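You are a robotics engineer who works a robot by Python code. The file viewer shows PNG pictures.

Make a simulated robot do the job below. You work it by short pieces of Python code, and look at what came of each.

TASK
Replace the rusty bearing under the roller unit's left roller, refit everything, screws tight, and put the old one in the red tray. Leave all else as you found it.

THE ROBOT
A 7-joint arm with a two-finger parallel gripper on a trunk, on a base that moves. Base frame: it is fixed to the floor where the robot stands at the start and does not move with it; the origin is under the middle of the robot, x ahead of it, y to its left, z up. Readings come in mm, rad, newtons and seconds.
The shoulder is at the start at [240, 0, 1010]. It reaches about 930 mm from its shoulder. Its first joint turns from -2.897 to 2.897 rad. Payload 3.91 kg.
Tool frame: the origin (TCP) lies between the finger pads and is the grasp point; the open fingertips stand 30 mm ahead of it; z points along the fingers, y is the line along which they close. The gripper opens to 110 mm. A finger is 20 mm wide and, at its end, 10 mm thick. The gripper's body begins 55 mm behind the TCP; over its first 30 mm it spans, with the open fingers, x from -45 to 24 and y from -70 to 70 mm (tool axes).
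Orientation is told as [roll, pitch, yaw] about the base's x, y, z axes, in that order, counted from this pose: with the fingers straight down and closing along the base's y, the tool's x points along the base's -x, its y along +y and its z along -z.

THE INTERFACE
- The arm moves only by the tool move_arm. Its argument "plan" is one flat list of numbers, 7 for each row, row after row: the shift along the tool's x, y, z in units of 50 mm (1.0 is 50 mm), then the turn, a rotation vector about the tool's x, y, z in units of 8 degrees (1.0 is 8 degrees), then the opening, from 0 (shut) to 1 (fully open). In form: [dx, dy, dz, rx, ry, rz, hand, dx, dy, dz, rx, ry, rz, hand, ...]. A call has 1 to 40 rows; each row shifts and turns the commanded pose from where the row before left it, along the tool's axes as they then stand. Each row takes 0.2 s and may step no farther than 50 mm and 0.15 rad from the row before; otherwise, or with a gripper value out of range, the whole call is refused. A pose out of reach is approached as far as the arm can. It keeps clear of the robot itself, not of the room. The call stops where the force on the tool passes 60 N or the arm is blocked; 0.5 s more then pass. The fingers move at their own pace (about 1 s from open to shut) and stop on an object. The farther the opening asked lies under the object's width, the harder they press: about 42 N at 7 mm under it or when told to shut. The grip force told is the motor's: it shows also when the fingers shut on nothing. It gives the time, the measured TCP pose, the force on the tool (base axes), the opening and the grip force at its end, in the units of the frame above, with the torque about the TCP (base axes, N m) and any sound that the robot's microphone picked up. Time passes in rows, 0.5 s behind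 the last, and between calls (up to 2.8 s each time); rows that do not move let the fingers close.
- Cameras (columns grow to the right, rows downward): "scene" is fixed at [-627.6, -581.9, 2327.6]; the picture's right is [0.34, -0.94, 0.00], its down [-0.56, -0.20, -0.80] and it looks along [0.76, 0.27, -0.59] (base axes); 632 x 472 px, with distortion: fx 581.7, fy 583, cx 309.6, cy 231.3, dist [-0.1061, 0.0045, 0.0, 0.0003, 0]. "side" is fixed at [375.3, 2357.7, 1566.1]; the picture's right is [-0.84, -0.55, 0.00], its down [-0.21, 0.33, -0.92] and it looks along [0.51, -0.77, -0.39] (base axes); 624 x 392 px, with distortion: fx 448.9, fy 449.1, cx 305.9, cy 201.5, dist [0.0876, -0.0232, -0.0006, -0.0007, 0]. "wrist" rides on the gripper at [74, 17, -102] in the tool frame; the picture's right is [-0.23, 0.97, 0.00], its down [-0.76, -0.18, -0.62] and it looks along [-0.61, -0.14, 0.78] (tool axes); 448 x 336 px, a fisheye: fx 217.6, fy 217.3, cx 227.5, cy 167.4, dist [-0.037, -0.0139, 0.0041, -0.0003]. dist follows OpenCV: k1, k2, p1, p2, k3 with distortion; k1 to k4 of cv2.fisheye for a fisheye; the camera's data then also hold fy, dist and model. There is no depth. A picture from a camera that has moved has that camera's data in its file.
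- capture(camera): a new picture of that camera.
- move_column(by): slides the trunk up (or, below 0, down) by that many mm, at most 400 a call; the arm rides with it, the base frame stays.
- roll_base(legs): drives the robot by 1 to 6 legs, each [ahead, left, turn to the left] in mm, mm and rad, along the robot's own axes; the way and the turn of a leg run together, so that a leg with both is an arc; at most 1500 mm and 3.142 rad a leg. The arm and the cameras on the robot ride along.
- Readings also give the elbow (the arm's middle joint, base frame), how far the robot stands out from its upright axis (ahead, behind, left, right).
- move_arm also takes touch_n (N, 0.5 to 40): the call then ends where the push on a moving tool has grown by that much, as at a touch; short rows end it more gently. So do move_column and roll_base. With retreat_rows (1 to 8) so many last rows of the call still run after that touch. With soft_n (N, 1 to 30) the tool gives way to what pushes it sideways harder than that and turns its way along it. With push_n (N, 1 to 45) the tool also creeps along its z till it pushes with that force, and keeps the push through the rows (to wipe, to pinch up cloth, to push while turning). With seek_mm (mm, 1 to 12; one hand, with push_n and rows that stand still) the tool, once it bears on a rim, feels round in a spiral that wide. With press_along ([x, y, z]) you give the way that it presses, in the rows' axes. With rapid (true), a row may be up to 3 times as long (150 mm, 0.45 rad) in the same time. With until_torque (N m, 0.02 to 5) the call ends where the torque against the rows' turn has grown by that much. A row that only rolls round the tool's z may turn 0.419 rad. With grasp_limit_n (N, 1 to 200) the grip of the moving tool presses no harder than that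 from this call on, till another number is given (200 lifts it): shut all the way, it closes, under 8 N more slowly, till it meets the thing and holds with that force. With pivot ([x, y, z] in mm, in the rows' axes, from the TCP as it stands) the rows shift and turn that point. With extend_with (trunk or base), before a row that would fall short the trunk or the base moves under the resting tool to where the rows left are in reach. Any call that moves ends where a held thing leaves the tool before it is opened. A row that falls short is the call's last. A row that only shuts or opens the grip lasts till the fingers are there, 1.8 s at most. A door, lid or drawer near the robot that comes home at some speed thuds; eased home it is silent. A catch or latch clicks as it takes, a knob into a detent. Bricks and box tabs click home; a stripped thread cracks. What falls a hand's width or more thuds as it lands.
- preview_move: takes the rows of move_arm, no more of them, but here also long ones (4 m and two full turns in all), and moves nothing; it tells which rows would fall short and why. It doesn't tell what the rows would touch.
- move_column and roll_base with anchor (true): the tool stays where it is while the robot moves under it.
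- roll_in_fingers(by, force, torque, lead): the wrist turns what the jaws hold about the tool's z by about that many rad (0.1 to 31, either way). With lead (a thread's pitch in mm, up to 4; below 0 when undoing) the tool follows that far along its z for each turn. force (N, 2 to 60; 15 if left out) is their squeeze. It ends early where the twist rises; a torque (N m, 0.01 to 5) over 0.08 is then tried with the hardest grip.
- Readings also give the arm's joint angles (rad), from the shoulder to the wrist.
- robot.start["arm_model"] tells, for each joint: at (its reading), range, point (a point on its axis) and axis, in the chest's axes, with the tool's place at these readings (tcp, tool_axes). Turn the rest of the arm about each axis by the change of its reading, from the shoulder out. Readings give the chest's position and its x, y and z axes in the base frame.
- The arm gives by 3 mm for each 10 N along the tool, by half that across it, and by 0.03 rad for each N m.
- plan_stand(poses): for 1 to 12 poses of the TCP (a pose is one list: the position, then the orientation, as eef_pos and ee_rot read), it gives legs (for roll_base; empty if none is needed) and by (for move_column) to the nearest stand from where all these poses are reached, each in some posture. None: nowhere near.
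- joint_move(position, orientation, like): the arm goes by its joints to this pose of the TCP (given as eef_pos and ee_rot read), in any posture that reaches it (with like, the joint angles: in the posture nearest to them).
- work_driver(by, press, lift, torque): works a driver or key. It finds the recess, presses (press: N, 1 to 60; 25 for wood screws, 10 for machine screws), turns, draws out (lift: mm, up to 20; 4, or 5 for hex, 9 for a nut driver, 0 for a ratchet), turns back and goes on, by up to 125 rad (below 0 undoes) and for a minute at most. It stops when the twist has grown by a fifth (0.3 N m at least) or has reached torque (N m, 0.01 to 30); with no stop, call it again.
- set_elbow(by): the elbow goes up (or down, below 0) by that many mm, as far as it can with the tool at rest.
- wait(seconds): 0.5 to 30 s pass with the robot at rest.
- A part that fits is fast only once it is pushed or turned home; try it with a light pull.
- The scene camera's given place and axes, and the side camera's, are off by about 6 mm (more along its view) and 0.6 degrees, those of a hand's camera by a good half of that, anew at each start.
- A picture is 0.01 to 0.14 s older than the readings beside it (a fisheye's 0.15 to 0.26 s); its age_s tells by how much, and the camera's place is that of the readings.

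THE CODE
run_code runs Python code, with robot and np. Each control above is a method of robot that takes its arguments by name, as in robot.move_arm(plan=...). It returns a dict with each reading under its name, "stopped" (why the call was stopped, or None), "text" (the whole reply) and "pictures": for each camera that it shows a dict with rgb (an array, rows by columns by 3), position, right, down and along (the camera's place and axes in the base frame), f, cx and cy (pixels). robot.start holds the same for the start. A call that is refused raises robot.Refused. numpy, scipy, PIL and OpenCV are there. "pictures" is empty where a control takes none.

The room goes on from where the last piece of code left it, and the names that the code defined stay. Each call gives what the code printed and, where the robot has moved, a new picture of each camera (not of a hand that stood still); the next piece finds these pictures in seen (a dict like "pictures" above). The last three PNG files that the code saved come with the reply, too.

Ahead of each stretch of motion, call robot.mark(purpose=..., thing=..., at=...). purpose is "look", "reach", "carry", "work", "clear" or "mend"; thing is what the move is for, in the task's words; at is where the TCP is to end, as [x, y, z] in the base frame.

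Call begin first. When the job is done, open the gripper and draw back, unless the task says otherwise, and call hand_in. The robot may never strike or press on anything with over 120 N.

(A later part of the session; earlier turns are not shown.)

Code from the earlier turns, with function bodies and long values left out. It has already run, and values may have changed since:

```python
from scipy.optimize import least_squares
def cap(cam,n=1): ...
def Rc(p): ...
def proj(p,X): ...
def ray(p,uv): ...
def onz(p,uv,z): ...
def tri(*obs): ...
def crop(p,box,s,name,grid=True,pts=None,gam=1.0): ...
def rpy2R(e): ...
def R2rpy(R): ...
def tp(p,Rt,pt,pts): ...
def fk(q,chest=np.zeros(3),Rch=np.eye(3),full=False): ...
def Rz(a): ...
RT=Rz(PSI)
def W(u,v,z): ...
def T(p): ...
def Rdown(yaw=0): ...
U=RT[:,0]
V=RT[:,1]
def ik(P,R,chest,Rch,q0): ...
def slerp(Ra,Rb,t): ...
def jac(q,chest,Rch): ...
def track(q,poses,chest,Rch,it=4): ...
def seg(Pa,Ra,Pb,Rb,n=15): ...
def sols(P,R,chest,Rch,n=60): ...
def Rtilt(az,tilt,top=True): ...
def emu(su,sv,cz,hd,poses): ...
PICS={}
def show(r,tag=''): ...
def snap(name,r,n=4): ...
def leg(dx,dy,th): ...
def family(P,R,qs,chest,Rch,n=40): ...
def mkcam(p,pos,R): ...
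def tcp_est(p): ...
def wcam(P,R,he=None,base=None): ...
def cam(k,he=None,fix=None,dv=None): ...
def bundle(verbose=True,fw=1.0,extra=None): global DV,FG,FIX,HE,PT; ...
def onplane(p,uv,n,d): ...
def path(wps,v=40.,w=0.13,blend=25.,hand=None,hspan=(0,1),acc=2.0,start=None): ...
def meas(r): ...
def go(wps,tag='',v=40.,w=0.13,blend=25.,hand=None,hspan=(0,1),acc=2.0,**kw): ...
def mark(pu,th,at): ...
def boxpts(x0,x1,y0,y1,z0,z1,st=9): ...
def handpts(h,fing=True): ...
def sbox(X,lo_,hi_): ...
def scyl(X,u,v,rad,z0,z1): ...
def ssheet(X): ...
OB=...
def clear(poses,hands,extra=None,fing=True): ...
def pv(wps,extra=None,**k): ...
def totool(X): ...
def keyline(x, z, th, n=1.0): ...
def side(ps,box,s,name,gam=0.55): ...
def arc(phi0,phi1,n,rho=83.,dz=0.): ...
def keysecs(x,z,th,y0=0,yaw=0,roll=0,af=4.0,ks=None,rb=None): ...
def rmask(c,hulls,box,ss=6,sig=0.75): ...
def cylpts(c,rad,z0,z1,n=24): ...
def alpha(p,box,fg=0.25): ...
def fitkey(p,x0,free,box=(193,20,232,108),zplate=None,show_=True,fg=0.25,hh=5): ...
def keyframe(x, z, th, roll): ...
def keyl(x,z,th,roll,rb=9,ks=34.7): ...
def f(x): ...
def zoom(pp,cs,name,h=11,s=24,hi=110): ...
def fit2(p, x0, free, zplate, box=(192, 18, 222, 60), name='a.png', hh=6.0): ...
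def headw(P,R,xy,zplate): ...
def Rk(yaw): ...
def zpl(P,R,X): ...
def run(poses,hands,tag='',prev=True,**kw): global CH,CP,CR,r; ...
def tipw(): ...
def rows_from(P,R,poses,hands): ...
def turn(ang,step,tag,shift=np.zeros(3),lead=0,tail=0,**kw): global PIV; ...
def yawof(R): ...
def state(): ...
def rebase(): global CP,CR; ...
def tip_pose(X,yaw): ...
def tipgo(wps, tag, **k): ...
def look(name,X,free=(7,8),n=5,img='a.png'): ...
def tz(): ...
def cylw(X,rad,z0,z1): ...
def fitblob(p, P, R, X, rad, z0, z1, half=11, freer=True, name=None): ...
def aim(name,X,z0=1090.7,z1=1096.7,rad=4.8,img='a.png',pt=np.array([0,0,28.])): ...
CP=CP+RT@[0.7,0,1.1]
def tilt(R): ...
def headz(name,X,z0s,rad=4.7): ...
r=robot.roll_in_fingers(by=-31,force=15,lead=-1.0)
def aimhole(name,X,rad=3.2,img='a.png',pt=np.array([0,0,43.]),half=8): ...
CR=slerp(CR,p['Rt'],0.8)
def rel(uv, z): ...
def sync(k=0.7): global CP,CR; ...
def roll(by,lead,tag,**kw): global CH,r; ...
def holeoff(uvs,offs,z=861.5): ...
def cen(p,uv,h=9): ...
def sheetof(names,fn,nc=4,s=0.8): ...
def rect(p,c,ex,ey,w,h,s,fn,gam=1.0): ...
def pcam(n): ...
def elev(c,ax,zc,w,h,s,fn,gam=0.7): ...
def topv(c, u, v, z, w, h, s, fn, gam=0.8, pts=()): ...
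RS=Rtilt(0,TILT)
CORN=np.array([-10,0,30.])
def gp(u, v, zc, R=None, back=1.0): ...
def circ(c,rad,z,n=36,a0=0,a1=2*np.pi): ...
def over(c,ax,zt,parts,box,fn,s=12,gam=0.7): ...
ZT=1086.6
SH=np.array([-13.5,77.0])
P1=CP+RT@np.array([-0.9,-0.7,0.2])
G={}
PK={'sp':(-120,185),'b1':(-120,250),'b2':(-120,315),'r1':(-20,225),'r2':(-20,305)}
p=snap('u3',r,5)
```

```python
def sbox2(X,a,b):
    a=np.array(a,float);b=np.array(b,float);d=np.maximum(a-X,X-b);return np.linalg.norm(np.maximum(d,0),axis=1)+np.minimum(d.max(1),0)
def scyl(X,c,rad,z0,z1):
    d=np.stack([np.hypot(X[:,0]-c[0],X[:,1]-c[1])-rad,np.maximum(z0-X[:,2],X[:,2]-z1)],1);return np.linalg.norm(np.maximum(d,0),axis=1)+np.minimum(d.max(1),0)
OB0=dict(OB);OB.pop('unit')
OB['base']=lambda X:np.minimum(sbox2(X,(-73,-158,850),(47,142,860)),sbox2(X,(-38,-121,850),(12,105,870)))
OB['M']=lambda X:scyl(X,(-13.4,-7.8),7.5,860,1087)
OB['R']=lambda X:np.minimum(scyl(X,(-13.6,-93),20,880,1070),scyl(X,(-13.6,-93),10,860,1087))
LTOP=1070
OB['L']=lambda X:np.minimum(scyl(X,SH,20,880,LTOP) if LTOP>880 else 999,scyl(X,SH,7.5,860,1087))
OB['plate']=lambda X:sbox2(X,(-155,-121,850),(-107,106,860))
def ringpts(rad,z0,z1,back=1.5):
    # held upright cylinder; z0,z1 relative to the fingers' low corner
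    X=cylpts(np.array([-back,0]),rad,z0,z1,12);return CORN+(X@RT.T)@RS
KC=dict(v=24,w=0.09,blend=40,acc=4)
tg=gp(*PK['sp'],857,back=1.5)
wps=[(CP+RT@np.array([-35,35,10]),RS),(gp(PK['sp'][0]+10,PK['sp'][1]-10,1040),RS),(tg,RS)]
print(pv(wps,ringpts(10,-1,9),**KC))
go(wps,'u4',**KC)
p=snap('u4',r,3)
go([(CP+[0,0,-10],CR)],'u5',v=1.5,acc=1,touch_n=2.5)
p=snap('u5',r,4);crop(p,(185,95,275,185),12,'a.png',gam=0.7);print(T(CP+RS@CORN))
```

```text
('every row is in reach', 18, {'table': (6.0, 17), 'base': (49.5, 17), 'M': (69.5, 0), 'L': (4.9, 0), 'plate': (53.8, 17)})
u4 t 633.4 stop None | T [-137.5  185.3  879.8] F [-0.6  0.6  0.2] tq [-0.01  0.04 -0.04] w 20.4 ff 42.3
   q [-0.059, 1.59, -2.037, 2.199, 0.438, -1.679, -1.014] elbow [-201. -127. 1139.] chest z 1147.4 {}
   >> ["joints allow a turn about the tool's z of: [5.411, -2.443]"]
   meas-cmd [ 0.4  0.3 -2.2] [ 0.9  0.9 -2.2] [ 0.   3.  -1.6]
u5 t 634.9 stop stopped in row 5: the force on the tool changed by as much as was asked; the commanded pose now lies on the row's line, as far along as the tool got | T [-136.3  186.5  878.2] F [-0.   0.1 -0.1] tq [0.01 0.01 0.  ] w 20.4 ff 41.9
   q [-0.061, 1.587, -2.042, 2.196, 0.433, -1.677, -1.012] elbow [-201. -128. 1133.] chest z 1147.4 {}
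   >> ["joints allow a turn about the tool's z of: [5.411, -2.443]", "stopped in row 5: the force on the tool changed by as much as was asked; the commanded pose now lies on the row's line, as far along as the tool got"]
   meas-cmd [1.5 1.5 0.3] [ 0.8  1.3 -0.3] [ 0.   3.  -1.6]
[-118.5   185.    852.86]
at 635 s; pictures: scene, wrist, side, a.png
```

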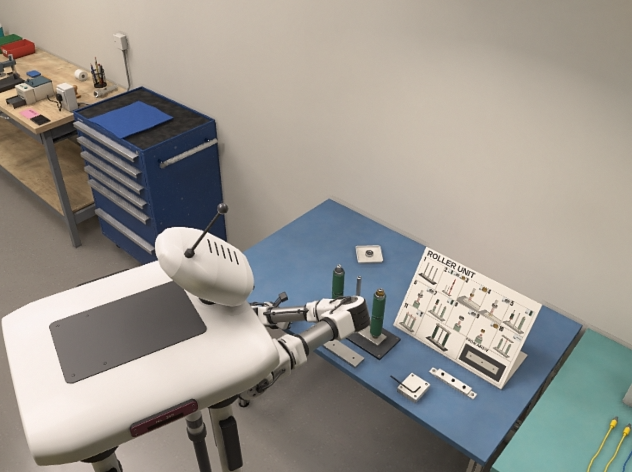

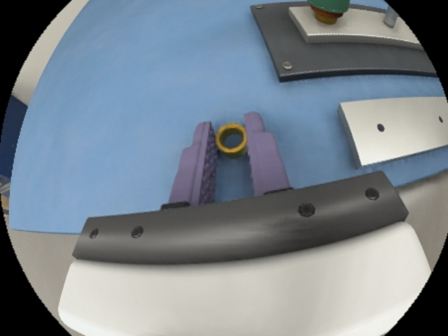

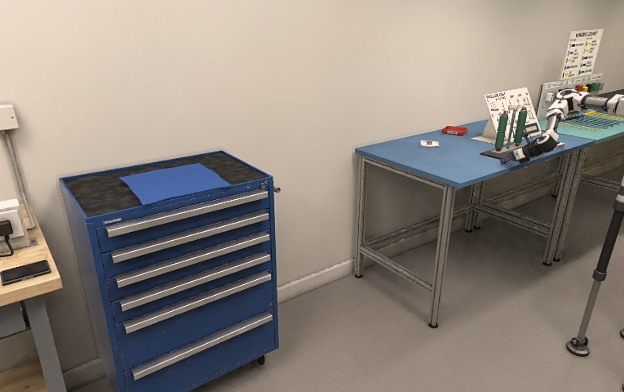

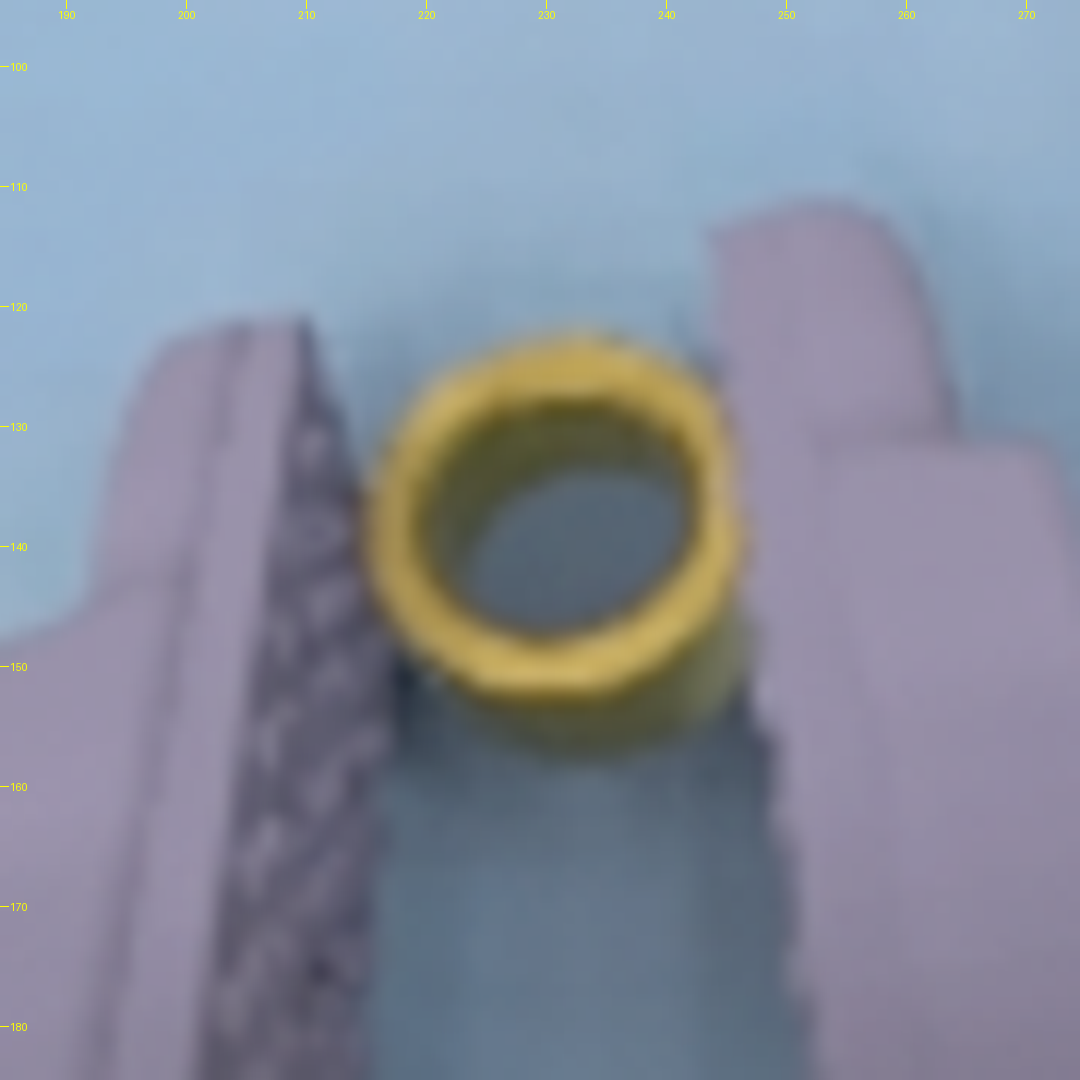

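```python
P1=CP+[0,0,-0.6]
mark('clear','top spacer',P1)
run([(P1,CR)]*3,[14,24,32],'u6')
p=snap('u6',r,4);G['sp_park']=(CP.copy(),tcp_est(p),meas(r))
crop(p,(185,95,275,185),8,'b.png',gam=0.7)
OB['sp']=lambda X:scyl(X,PK['sp'],10,850,860)
tg=gp(*SH,999,back=4.4)
wps=[(CP+RT@np.array([-4,0,35]),RS),(tg+RT@np.array([-75,12,-5]),RS),(tg+RT@np.array([-40,0,0]),RS),(tg,RS)]
KR=dict(v=28,w=0.12,blend=25,acc=3.5,hand=58,hspan=(0.1,0.55))
print(pv(wps,**KR))
mark('reach','upper roller',tg)
go(wps,'v0',**KR)
p=snap('v0',r,5);c=pcam('v0')
over(c,SH,ZT,[(16,1069.6,1),(19.5,1061,1),(19.5,979,0)],(165,60,305,210),'a.png',s=7)
```

```text
u6 t 635.9 stop None | T [-136.   186.1  878.2] F [-0.5  0.4  0.4] tq [ 0.01 -0.01 -0.01] w 31.5 ff 0.0
   q [-0.059, 1.587, -2.042, 2.196, 0.433, -1.677, -1.012] elbow [-201. -128. 1133.] chest z 1147.4 {}
   meanF [-0.   -0.04  0.13]
   >> ["joints allow a turn about the tool's z of: [5.411, -2.443]"]
   meas-cmd [1.9 1.1 0.9] [1.3 0.4 0.3] [-1.1  2.  -5.3]
('every row is in reach', 13, {'table': (6.0, 0), 'base': (40.7, 0), 'M': (34.4, 12), 'L': (9.0, 10), 'plate': (49.7, 0), 'sp': (6.0, 0)})
v0 t 638.9 stop None | T [ -28.4   78.  1023.8] F [ 0.7 -0.2  0.7] tq [ 0.03  0.03 -0.02] w 57.5 ff 0.0
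   q [0.377, 1.831, -1.737, 2.199, 0.679, -1.333, -1.386] elbow [-269. -261. 1236.] chest z 1147.9 {}
   >> ["joints allow a turn about the tool's z of: [5.934, -1.745]"]
   meas-cmd [ 0.   1.  -0.2] [ 1.4 -0.1 -1.3] [1.1 6.  0.1]
at 639 s; pictures: scene, wrist, side, b.png, a.png
```

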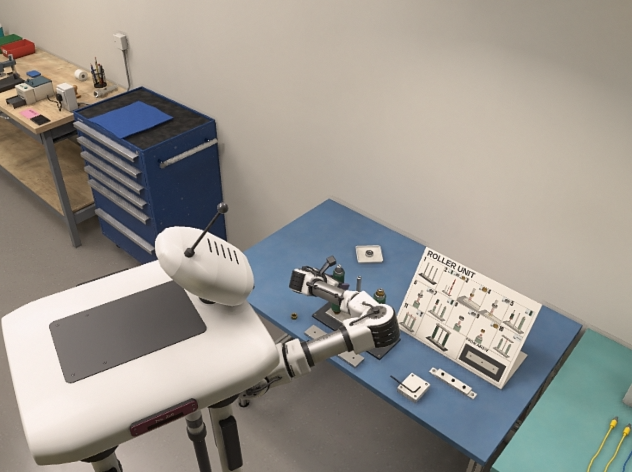

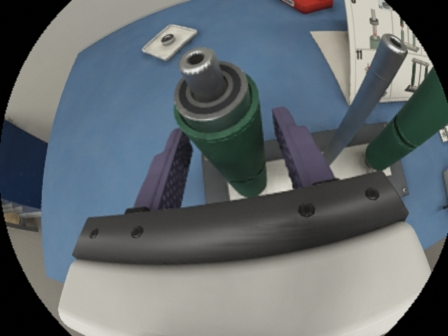

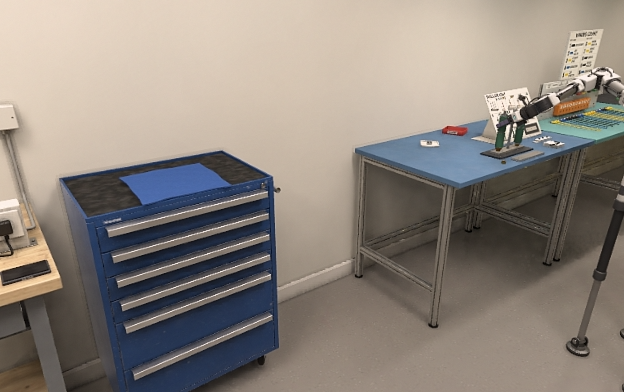

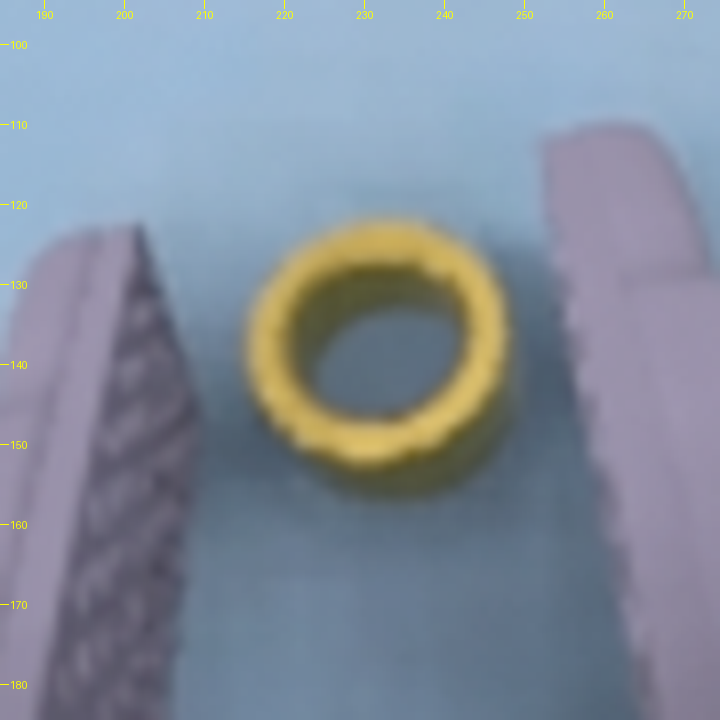

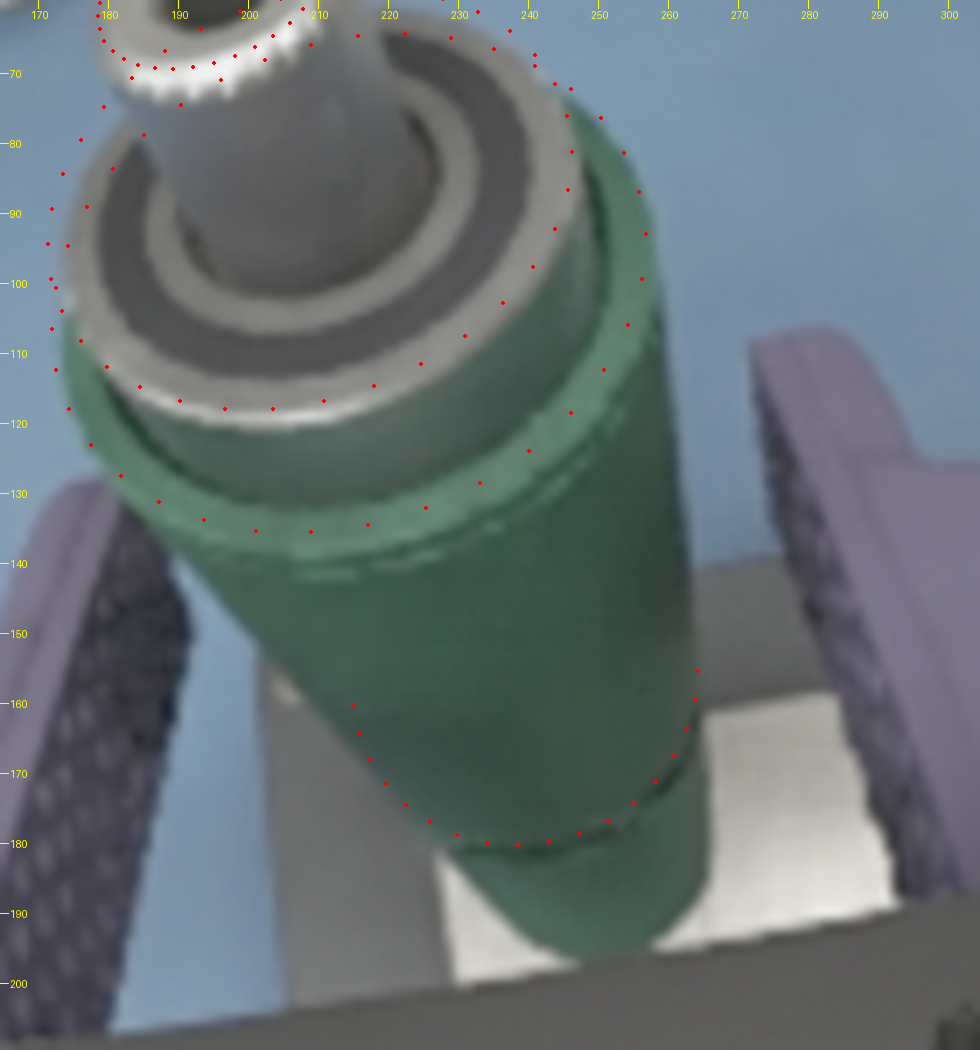

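```python
crop(p,(170,40,230,90),12,'b.png');crop(p,(375,22,420,67),12,'c.png')
for uv in((195.3,59.2),(395.4,45.0)): print(T(onz(c,uv,ZT)).round(1),((onz(c,uv,ZT)-tcp_est(p))@RT).round(1))
print(T(tcp_est(p)),T(CP))
```

```text
[ -14.8   76.7 1086.6] [13.5 -1.  62.8]
[ -16.4   -5.9 1086.6] [ 11.8 -83.6  62.8]
[ -28.26   77.75 1023.84] [ -28.44   77.   1024.02]
at 639 s; pictures: b.png, c.png
```

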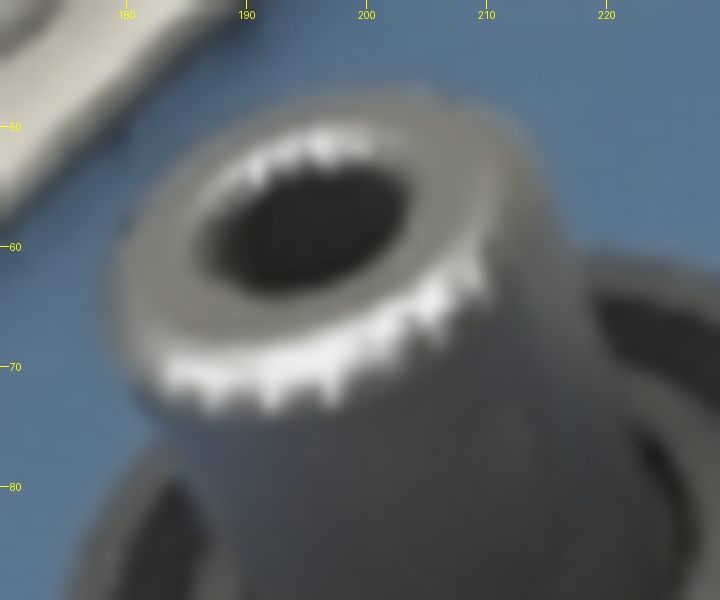

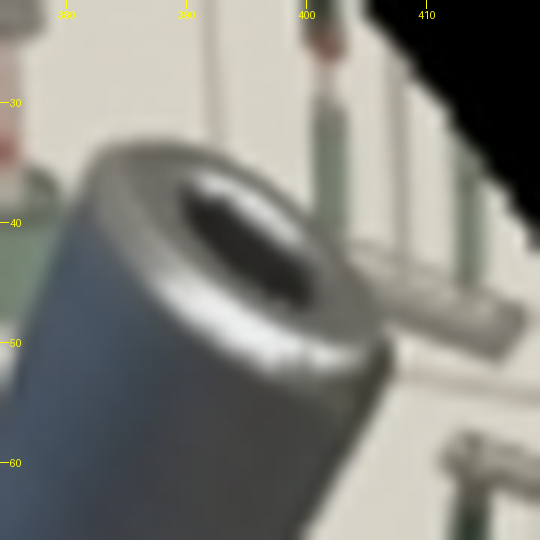

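```python
P1=CP+RT@np.array([0,-0.8,0])
run([(P1,CR)]*6,[52,46,40,32,24,0],'v1')
p=snap('v1',r,5);G['r1_pick']=(CP.copy(),tcp_est(p),meas(r))
```

```text
v1 t 640.8 stop None | T [ -27.3   77.2 1023.2] F [ 1.   0.9 -0.4] tq [-0.01 -0.   -0.01] w 39.1 ff 41.2
   q [0.379, 1.829, -1.737, 2.197, 0.679, -1.33, -1.388] elbow [-268. -266. 1236.] chest z 1147.9 {}
   meanF [ 0.09 -0.05  0.27]
   >> ["joints allow a turn about the tool's z of: [5.934, -1.745]"]
   meas-cmd [ 1.1  1.  -0.8] [ 2.2 -0.  -1.8] [1.1 6.  0.1]
at 641 s; pictures: scene, wrist, side
```

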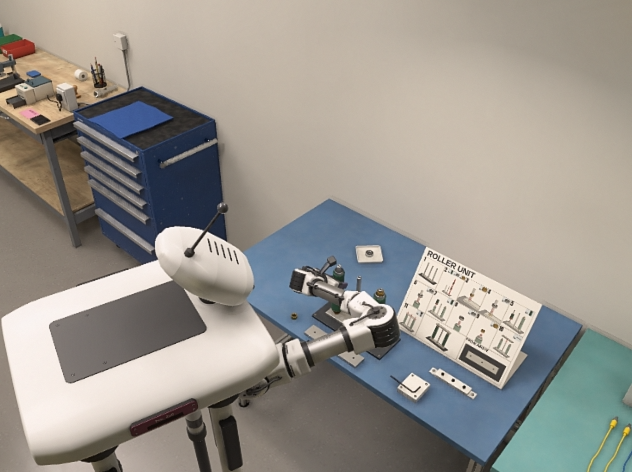

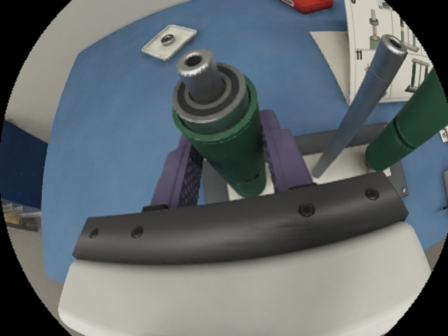

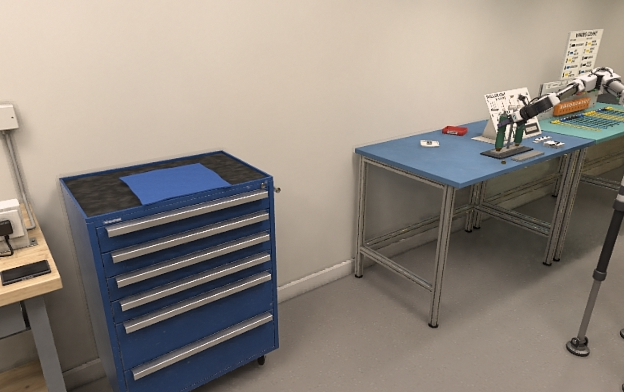

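```python
mark('carry','upper roller with top bearing',gp(*PK['r1'],870,back=4.4))
go([(CP+[0,0,116],CR)],'v2',v=5,acc=3,touch_n=10)
p=snap('v2',r,5);G['r1_top']=(CP.copy(),tcp_est(p),meas(r));crop(p,(165,50,305,210),6,'a.png',gam=0.7)
s=cap('scene',4);crop(s,(290,215,400,345),7,'b.png');s=cap('side',4);crop(s,(470,60,560,170),8,'c.png')
```

```text
v2 t 646.4 stop None | T [ -28.8   76.3 1139.7] F [-0.2 -0.7 -1.8] tq [-0.04  0.03  0.02] w 39.1 ff 40.7
   q [0.431, 1.864, -1.417, 2.152, 0.927, -1.431, -1.62] elbow [-284. -274. 1256.] chest z 1147.6 {}
   >> ["joints allow a turn about the tool's z of: [6.283, -1.571]"]
   meas-cmd [-0.3  0.1 -0.3] [ 0.8 -0.9 -0.4] [1.1 6.  0.1]
at 646 s; pictures: scene, wrist, side, a.png, b.png, c.png
```

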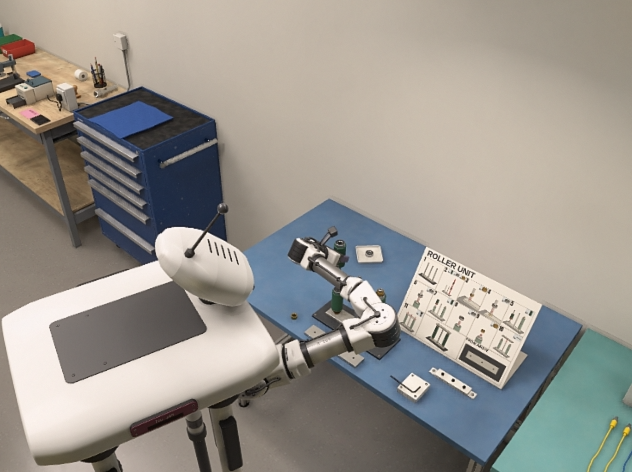

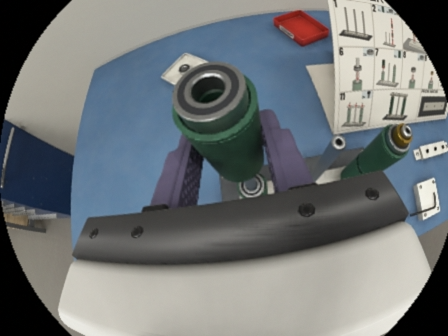

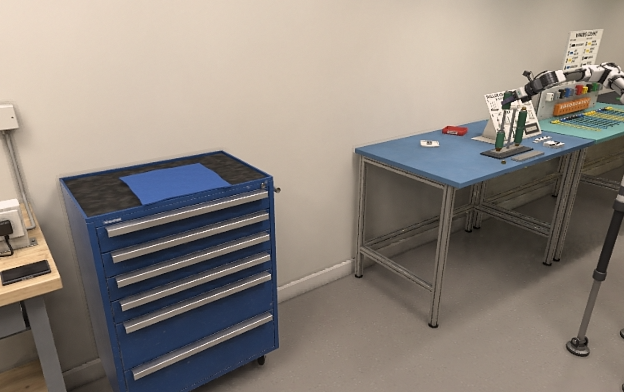

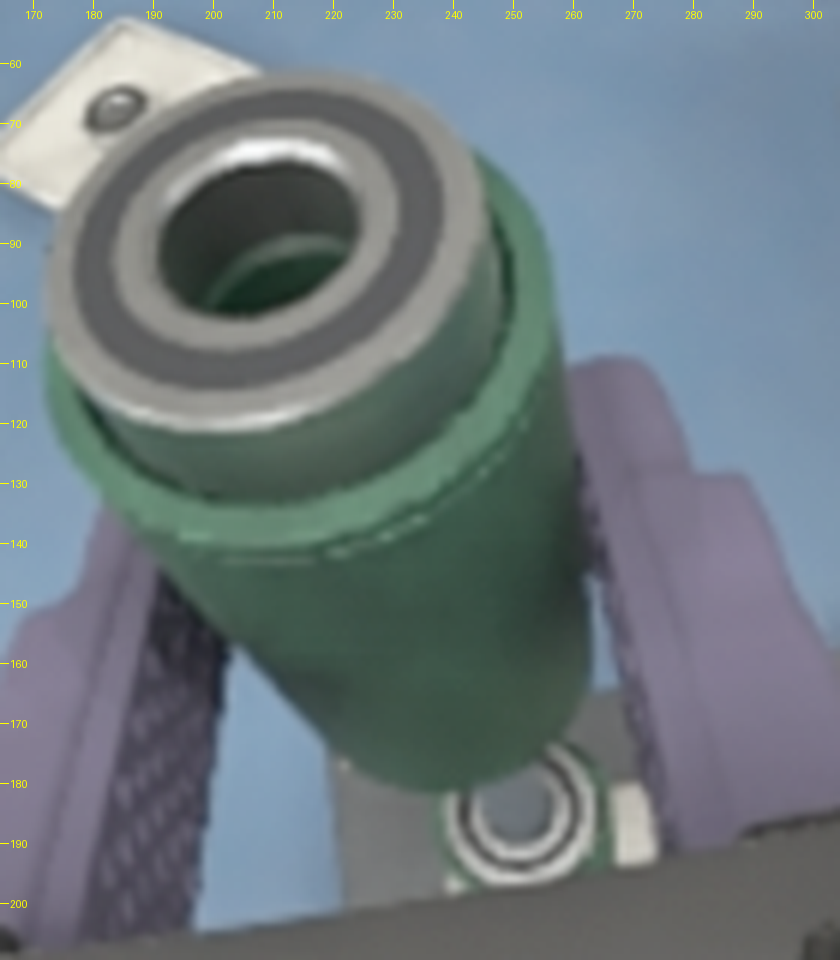

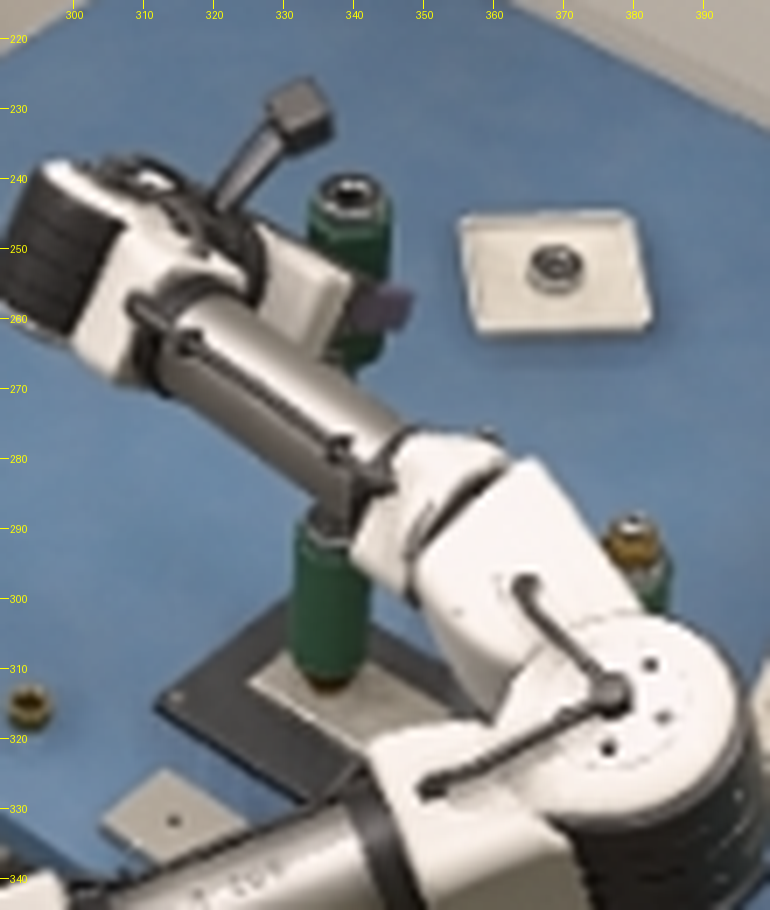

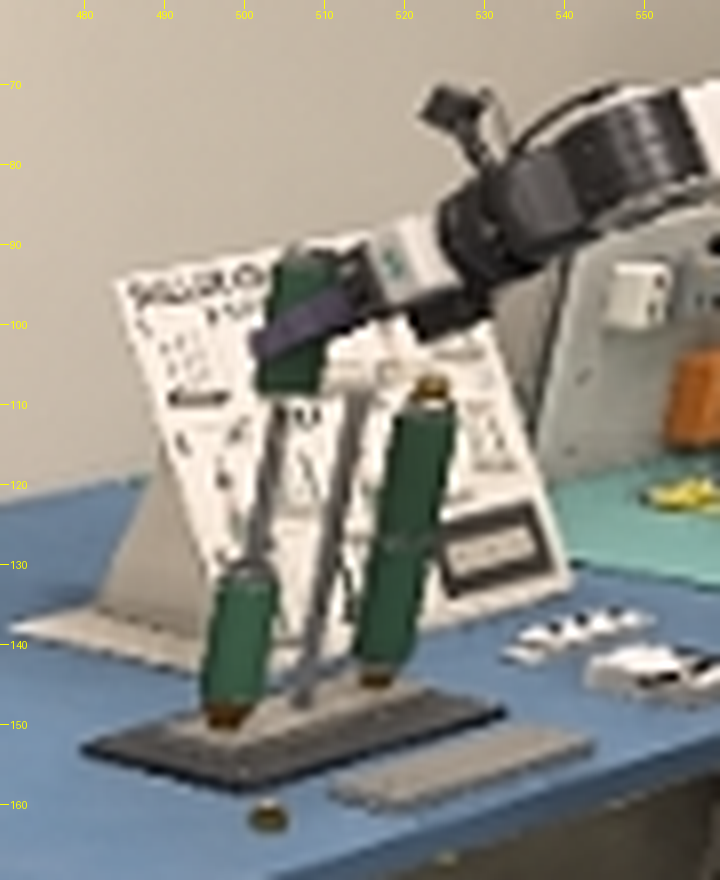

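```python
LTOP=980;PK['r1']=(-45,305);PK['r2']=(-45,220)
ROL=ringpts(19.6,-21,70,back=5.5)
tg=gp(*PK['r1'],850+21+7,back=5.5)
mark('carry','upper roller with top bearing',tg-[0,0,7])
wps=[(CP+RT@np.array([-8,55,12]),RS),(gp(-40,290,1060,back=5.5),RS),(tg,RS)]
KC=dict(v=22,w=0.09,blend=55,acc=5)
print(pv(wps,ROL,**KC))
go(wps,'v3',**KC)
p=snap('v3',r,3)
go([(CP+[0,0,-12],CR)],'v4',v=1.5,acc=1,touch_n=3)
p=snap('v4',r,4);crop(p,(165,50,305,210),6,'a.png',gam=0.7);print(T(CP+RS@CORN))
```

```text
('every row is in reach', 24, {'table': (7.0, 23), 'M': (59.4, 0), 'L': (10.0, 1), 'sp': (54.7, 23)})
v3 t 651.6 stop None | T [-58.6 306.1 904.3] F [ 0.   0.5 -1.4] tq [-0.03  0.02  0.01] w 39.1 ff 40.8
   q [-0.316, 1.573, -1.909, 1.745, 0.562, -1.534, -1.19] elbow [-197.  -35. 1137.] chest z 1149.6 {}
   >> ["joints allow a turn about the tool's z of: [5.411, -2.269]"]
   meas-cmd [0.2 1.1 1.3] [ 0.3 -0.5  0.8] [1.1 6.  0.1]
v4 t 654.0 stop stopped in row 9: the force on the tool changed by as much as was asked; the commanded pose now lies on the row's line, as far along as the tool got | T [-58.4 305.5 894.8] F [-0.5 -0.4 -0.1] tq [-0.04  0.01  0.02] w 39.1 ff 40.5
   q [-0.319, 1.559, -1.92, 1.738, 0.548, -1.529, -1.183] elbow [-199.  -33. 1128.] chest z 1149.6 {}
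   >> ["joints allow a turn about the tool's z of: [5.236, -2.269]", "stopped in row 9: the force on the tool changed by as much as was asked; the commanded pose now lies on the row's line, as far along as the tool got"]
   meas-cmd [ 0.5  0.5 -0.1] [-0.3 -0.6  0. ] [ 0.6  6.  -0.8]
[-39.5  305.   869.87]
at 654 s; pictures: scene, wrist, side, a.png
```

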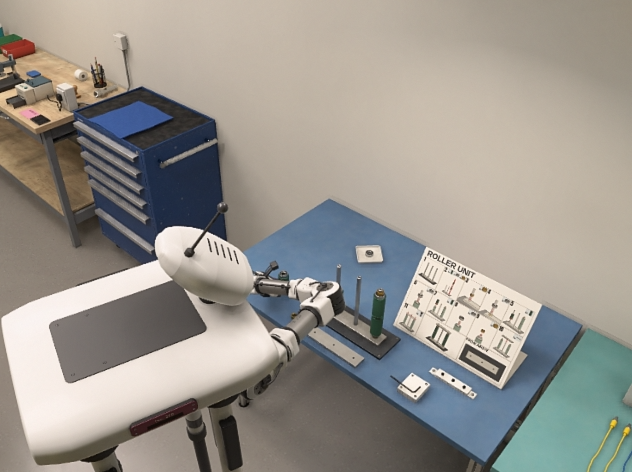

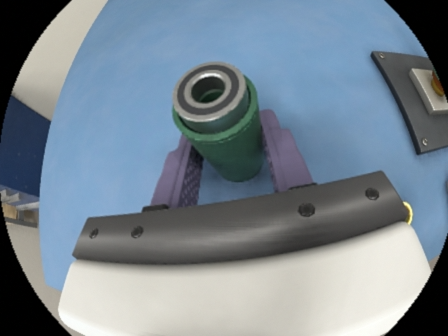

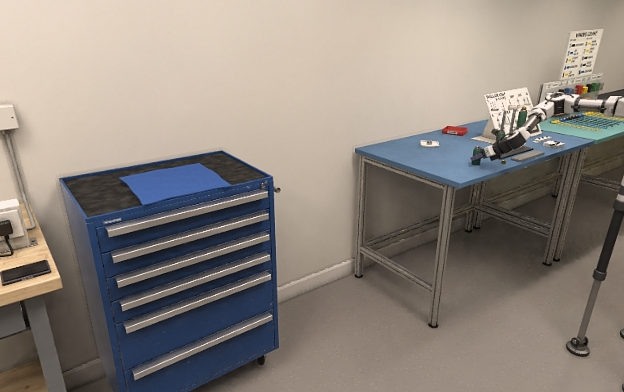

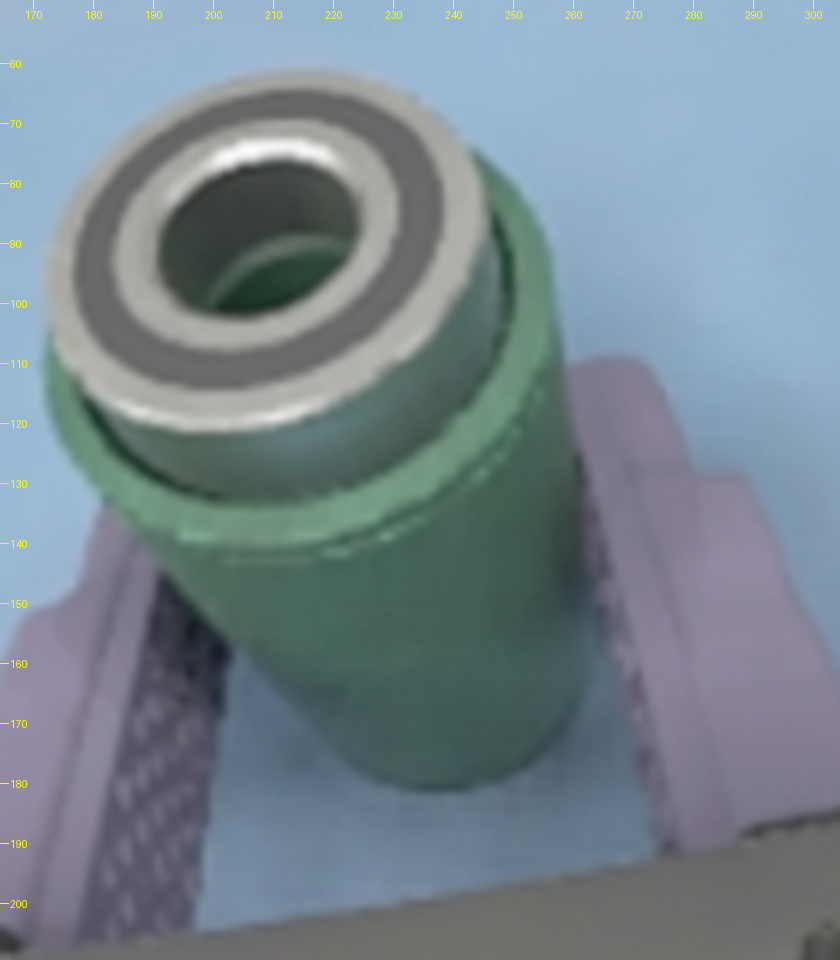

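```python
mark('clear','upper roller',CP)
run([(CP,CR)]*4,[30,42,52,58],'v5')
p=snap('v5',r,4);G['r1_park']=(CP.copy(),tcp_est(p),meas(r));crop(p,(165,50,305,210),4,'b.png',gam=0.7)
OB['r1']=lambda X:scyl(X,PK['r1'],20,850,941)
tg=gp(SH[0],SH[1]-0.5,910,back=4.4)
wps=[(CP+RT@np.array([-62,0,14]),RS),(tg+RT@np.array([-66,0,0]),RS),(tg,RS)]
KR=dict(v=26,w=0.12,blend=24,acc=3.5)
print(pv(wps,**KR))
mark('reach','lower roller',tg)
go(wps,'x0',**KR)
p=snap('x0',r,5);c=pcam('x0')
over(c,SH,ZT,[(16,980.6,1),(19.5,972,1),(19.5,890,0)],(120,0,305,210),'a.png',s=5)
```

```text
v5 t 655.1 stop None | T [-58.4 305.5 894.8] F [-0.4  0.6  0.4] tq [-0.01  0.04  0.03] w 58.5 ff 0.0
   q [-0.319, 1.559, -1.92, 1.738, 0.548, -1.531, -1.183] elbow [-199.  -33. 1128.] chest z 1149.6 {}
   meanF [0.13 0.35 0.1 ]
   >> ["joints allow a turn about the tool's z of: [5.236, -2.269]"]
   meas-cmd [ 0.5  0.5 -0.1] [-0.2 -1.   0.2] [1.1 6.  0.1]
('every row is in reach', 17, {'table': (20.7, 0), 'base': (40.0, 14), 'M': (33.9, 16), 'L': (8.5, 14), 'plate': (47.9, 9), 'sp': (37.4, 6), 'r1': (9.0, 0)})
x0 t 658.9 stop None | T [-28.5  79.4 937.1] F [ 0.6 -0.3 -0.3] tq [-0.03  0.01  0.01] w 58.5 ff 0.1
   q [0.298, 1.742, -1.96, 2.155, 0.473, -1.306, -1.241] elbow [-250. -249. 1199.] chest z 1153.5 {}
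   >> ["joints allow a turn about the tool's z of: [5.76, -2.094]"]
   meas-cmd [-0.1  2.9  2.1] [-0.1  3.1  2.9] [1.1 6.  0.1]
at 659 s; pictures: scene, wrist, side, b.png, a.png
```

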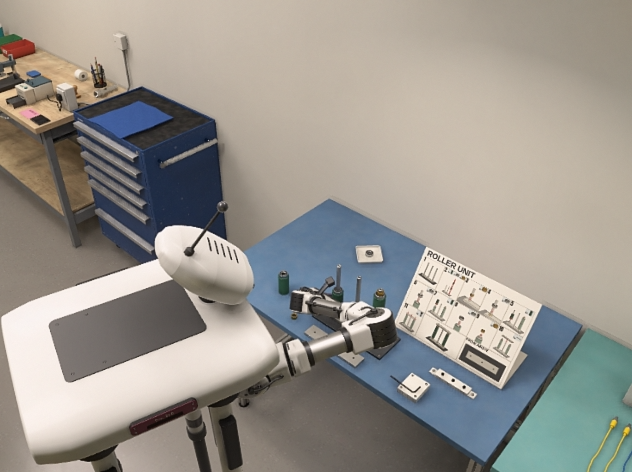

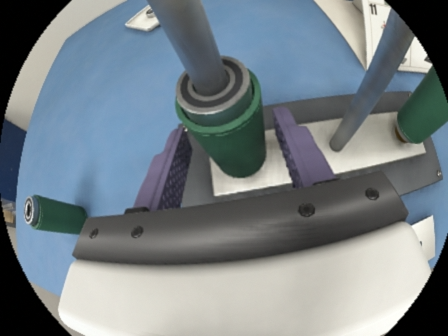

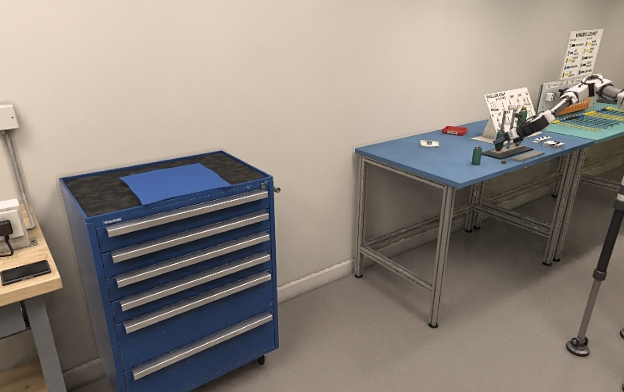

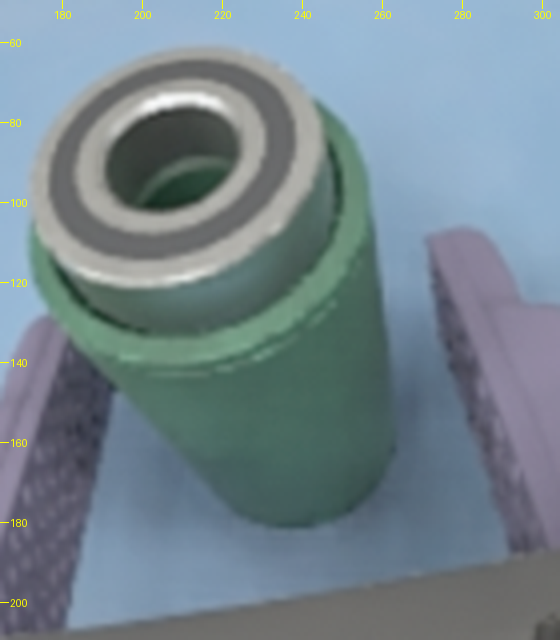

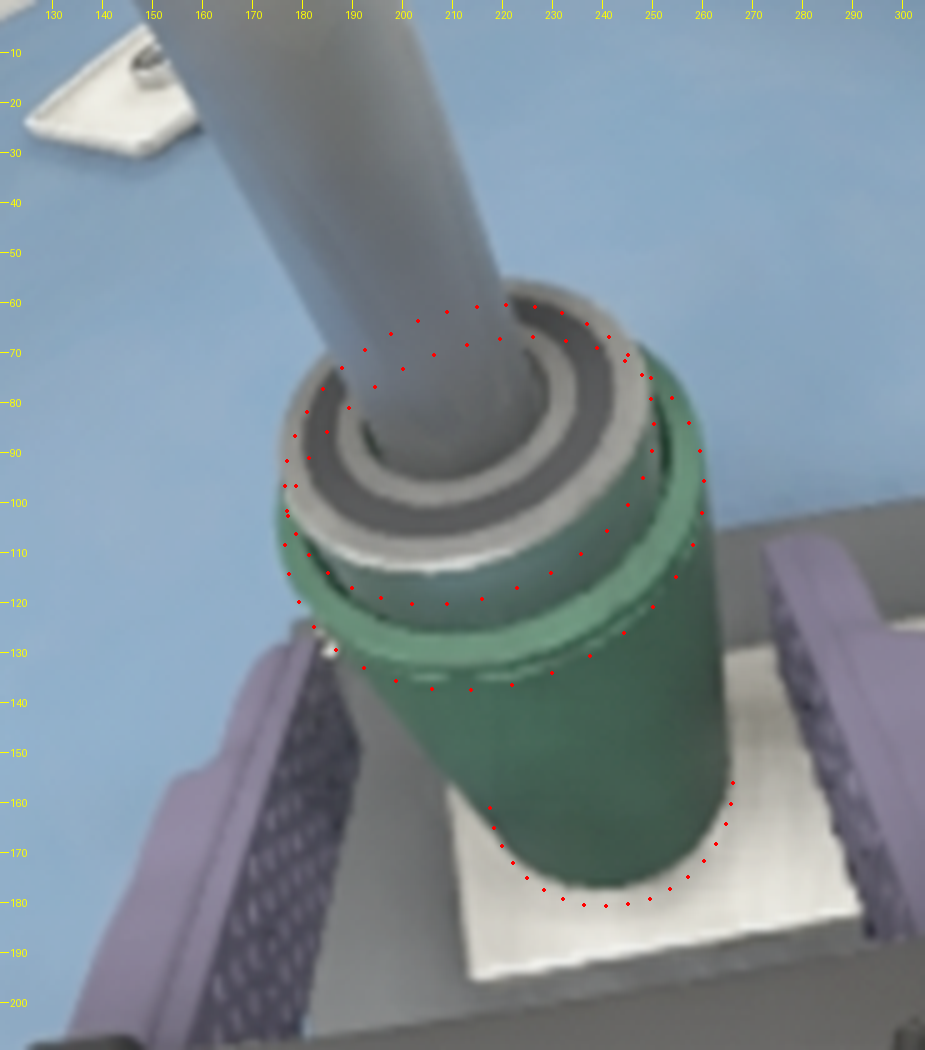

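```python
from scipy.ndimage import map_coordinates
def hcam(p,R=None):
    # camera with the TCP at the origin, table-aligned axes given by R (default: measured)
    c=dict(wcam(np.zeros(3),p['Rt'] if R is None else R));c['rgb']=p['rgb'];return c
def polar(c,X,rs,an,ch=None):
    P=X+(rs[:,None,None]*(np.cos(an)[None,:,None]*U+np.sin(an)[None,:,None]*V))
    uv=proj(c,P.reshape(-1,3));g=c['rgb'].astype(float).mean(2) if ch is None else c['rgb'].astype(float)@np.array(ch)
    return map_coordinates(g,[uv[:,1],uv[:,0]],order=3,mode='nearest').reshape(len(rs),len(an))
def fitring(c,x0,rs,an,prof=None,ch=None,freez=True):
    def f(x):
        X=RT@(np.r_[x[:2],x[2] if (prof is not None and freez) else x0[2]]);A=polar(c,X,rs,an,ch)
        A=(A-A.mean(0))/(A.std(0)+3)
        pr=A.mean(1) if prof is None else prof
        return (A-pr[:,None]).ravel()
    o=least_squares(lambda y:f(y-500),np.array(x0,float)+500,diff_step=2e-4,loss='soft_l1',f_scale=0.4);x=o.x-500
    if prof is None or not freez: x[2]=x0[2]
    A=polar(c,RT@x,rs,an,ch);A=(A-A.mean(0))/(A.std(0)+3)
    return x,A.mean(1),np.sqrt((o.fun**2).mean())
AN=np.linspace(0,2*np.pi,60,endpoint=False);RSB=np.arange(8.2,15.3,0.25)
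c2=hcam(PICS['v2'],RS);x,pr,e_=fitring(c2,[13.5,0,46.1],RSB,AN);print(x.round(2),e_)
rs=np.arange(5,18.5,0.25);A=polar(c2,RT@x,rs,AN);print(np.c_[rs,A.mean(1).round(),A[:,25:36].mean(1).round(),A[:,:6].mean(1).round()].tolist())
```

```text
[-721.4  -521.37   46.1 ] 1.3709208168156535e-35
[[5.0, -0.0, -0.0, -0.0], [5.25, -0.0, -0.0, -0.0], [5.5, -0.0, -0.0, -0.0], [5.75, -0.0, -0.0, -0.0], [6.0, -0.0, -0.0, -0.0], [6.25, -0.0, -0.0, -0.0], [6.5, -0.0, -0.0, -0.0], [6.75, -0.0, -0.0, -0.0], [7.0, -0.0, -0.0, -0.0], [7.25, -0.0, -0.0, -0.0], [7.5, -0.0, -0.0, -0.0], [7.75, -0.0, -0.0, -0.0], [8.0, -0.0, -0.0, -0.0], [8.25, -0.0, -0.0, -0.0], [8.5, -0.0, -0.0, -0.0], [8.75, -0.0, -0.0, -0.0], [9.0, -0.0, -0.0, -0.0], [9.25, -0.0, -0.0, -0.0], [9.5, -0.0, -0.0, -0.0], [9.75, -0.0, -0.0, -0.0], [10.0, -0.0, -0.0, -0.0], [10.25, -0.0, -0.0, -0.0], [10.5, -0.0, -0.0, -0.0], [10.75, -0.0, -0.0, -0.0], [11.0, -0.0, -0.0, -0.0], [11.25, -0.0, -0.0, -0.0], [11.5, -0.0, -0.0, -0.0], [11.75, -0.0, -0.0, -0.0], [12.0, -0.0, -0.0, -0.0], [12.25, -0.0, -0.0, -0.0], [12.5, -0.0, -0.0, -0.0], [12.75, -0.0, -0.0, -0.0], [13.0, -0.0, -0.0, -0.0], [13.25, -0.0, -0.0, -0.0], [13.5, -0.0, -0.0, -0.0], [13.75, -0.0, -0.0, -0.0], [14.0, -0.0, -0.0, -0.0], [14.25, -0.0, -0.0, -0.0], [14.5, -0.0, -0.0, -0.0], [14.75, -0.0, -0.0, -0.0], [15.0, -0.0, -0.0, -0.0], [15.25, -0.0, -0.0, -0.0], [15.5, -0.0, -0.0, -0.0], [15.75, -0.0, -0.0, -0.0], [16.0, -0.0, -0.0, -0.0], [16.25, -0.0, -0.0, -0.0], [16.5, -0.0, -0.0, -0.0], [16.75, -0.0, -0.0, -0.0], [17.0, -0.0, -0.0, -0.0], [17.25, -0.0, -0.0, -0.0], [17.5, -0.0, -0.0, -0.0], [17.75, -0.0, -0.0, -0.0], [18.0, -0.0, -0.0, -0.0], [18.25, -0.0, -0.0, -0.0]]
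at 659 s; pictures: none, as the robot has not moved
```

```python
def gn(f,x0,h=0.15,it=15,mx=0.6,fs=0.5):
    x=np.array(x0,float)
    for i in range(it):
        r0=f(x);J=np.stack([(f(x+h*e)-f(x-h*e))/(2*h) for e in np.eye(len(x))],1);w=1/np.sqrt(1+(r0/fs)**2)
        d=-np.linalg.lstsq(J*np.sqrt(w)[:,None],r0*np.sqrt(w),rcond=1e-4)[0];n=np.linalg.norm(d)
        x+=d*min(1,mx/max(n,1e-9))
        if n<0.01: break
    return x,np.sqrt((f(x)**2).mean())
def fitring(c,x0,rs,an,prof=None,ch=None,freez=True,search=0):
    fz=prof is not None and freez
    def pol(x):
        A=polar(c,RT@(x if len(x)==3 else np.r_[x,x0[2]]),rs,an,ch);return (A-A.mean(0))/(A.std(0)+3)
    def f(x):
        A=pol(x);return (A-(A.mean(1) if prof is None else prof)[:,None]).ravel()
    x=np.array(x0[:2],float)
    if search:
        g=np.arange(-search,search+.1,1.0);x=min([x+[a,b] for a in g for b in g],key=lambda y:(f(y)**2).mean())
    x,e=gn(f,x)
    if fz: x,e=gn(f,np.r_[x,x0[2]],it=25,mx=1.0)
    return (x if len(x)==3 else np.r_[x,x0[2]]),pol(x).mean(1),round(e,2)
x,pr,e_=fitring(c2,[13.5,0,46.1],RSB,AN);print(x.round(2),e_)
rs=np.arange(5,18.5,0.5);A=polar(c2,RT@x,rs,AN);print(np.c_[rs,A.mean(1).round(),A[:,25:36].mean(1).round(),A[:,2:8].mean(1).round()].tolist())
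PRB=pr
ANS=np.linspace(0.95,2*np.pi-1.35,44)
for nm,an in(('v0',ANS),('v1',ANS),('v2',ANS),('v2',AN),('v4',AN),('v5',AN),('x0',ANS)):
    print(nm,[np.round(y,2) for y in fitring(hcam(PICS[nm],RS),[14,0,46.1],RSB,an,PRB,search=4)[::2]],[np.round(y,2) for y in fitring(hcam(PICS[nm],RS),[14,0,46.1],RSB,an,PRB,search=4,freez=False)[::2]])
```

```text
[12.94 -0.38 46.1 ] 0.2
[[5.0, 28.0, 20.0, 25.0], [5.5, 30.0, 20.0, 30.0], [6.0, 44.0, 19.0, 68.0], [6.5, 69.0, 17.0, 125.0], [7.0, 94.0, 16.0, 161.0], [7.5, 111.0, 40.0, 162.0], [8.0, 118.0, 87.0, 138.0], [8.5, 116.0, 118.0, 115.0], [9.0, 114.0, 121.0, 108.0], [9.5, 111.0, 116.0, 103.0], [10.0, 88.0, 94.0, 85.0], [10.5, 65.0, 68.0, 66.0], [11.0, 62.0, 63.0, 60.0], [11.5, 63.0, 65.0, 60.0], [12.0, 62.0, 64.0, 59.0], [12.5, 63.0, 63.0, 64.0], [13.0, 81.0, 80.0, 79.0], [13.5, 108.0, 113.0, 97.0], [14.0, 115.0, 123.0, 106.0], [14.5, 117.0, 123.0, 114.0], [15.0, 126.0, 135.0, 135.0], [15.5, 134.0, 151.0, 155.0], [16.0, 120.0, 114.0, 156.0], [16.5, 105.0, 66.0, 147.0], [17.0, 103.0, 58.0, 141.0], [17.5, 104.0, 59.0, 143.0], [18.0, 106.0, 57.0, 151.0]]
v0 [array([13.45, -1.02, 45.57]), np.float64(0.28)] [array([13.1 , -1.14, 46.1 ]), np.float64(0.29)]
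v1 [array([12.79, -0.23, 45.59]), np.float64(0.29)] [array([12.46, -0.35, 46.1 ]), np.float64(0.3)]
v2 [array([13.07, -0.3 , 45.85]), np.float64(0.16)] [array([12.9 , -0.36, 46.1 ]), np.float64(0.16)]
v2 [array([12.95, -0.38, 46.09]), np.float64(0.2)] [array([12.94, -0.38, 46.1 ]), np.float64(0.2)]
v4 [array([12.91, -0.37, 46.14]), np.float64(0.16)] [array([12.94, -0.36, 46.1 ]), np.float64(0.16)]
v5 [array([12.89, -0.36, 46.18]), np.float64(0.16)] [array([12.95, -0.35, 46.1 ]), np.float64(0.16)]
x0 [array([15.2 , -2.37, 47.06]), np.float64(0.26)] [array([15.86, -2.17, 46.1 ]), np.float64(0.29)]
at 659 s; pictures: none, as the robot has not moved
```

```python
P1=CP+RT@np.array([1.2,-2.0,0])
run([(CP*0.4+P1*0.6,CR)]+[(P1,CR)]*6,[56,52,46,40,32,24,0],'x1')
p=snap('x1',r,5);G['r2_pick']=(CP.copy(),tcp_est(p),meas(r))
print(fitring(hcam(p,RS),[14,0,47],RSB,ANS,PRB,search=3)[::2])
```

```text
x1 t 661.6 stop None | T [-27.5  76.6 935.6] F [-0.7  0.2  0.3] tq [-0.04 -0.01 -0.01] w 39.2 ff 40.1
   q [0.304, 1.759, -1.963, 2.161, 0.48, -1.297, -1.232] elbow [-250. -249. 1201.] chest z 1149.2 {}
   meanF [0.16 0.11 0.11]
   >> ["joints allow a turn about the tool's z of: [5.76, -2.094]"]
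   meas-cmd [-0.3  2.1  0.6] [0.  0.1 1.4] [-0.6  3.  -1.4]
(array([13.13, -0.24, 46.86]), np.float64(0.3))
at 662 s; pictures: scene, wrist, side
```

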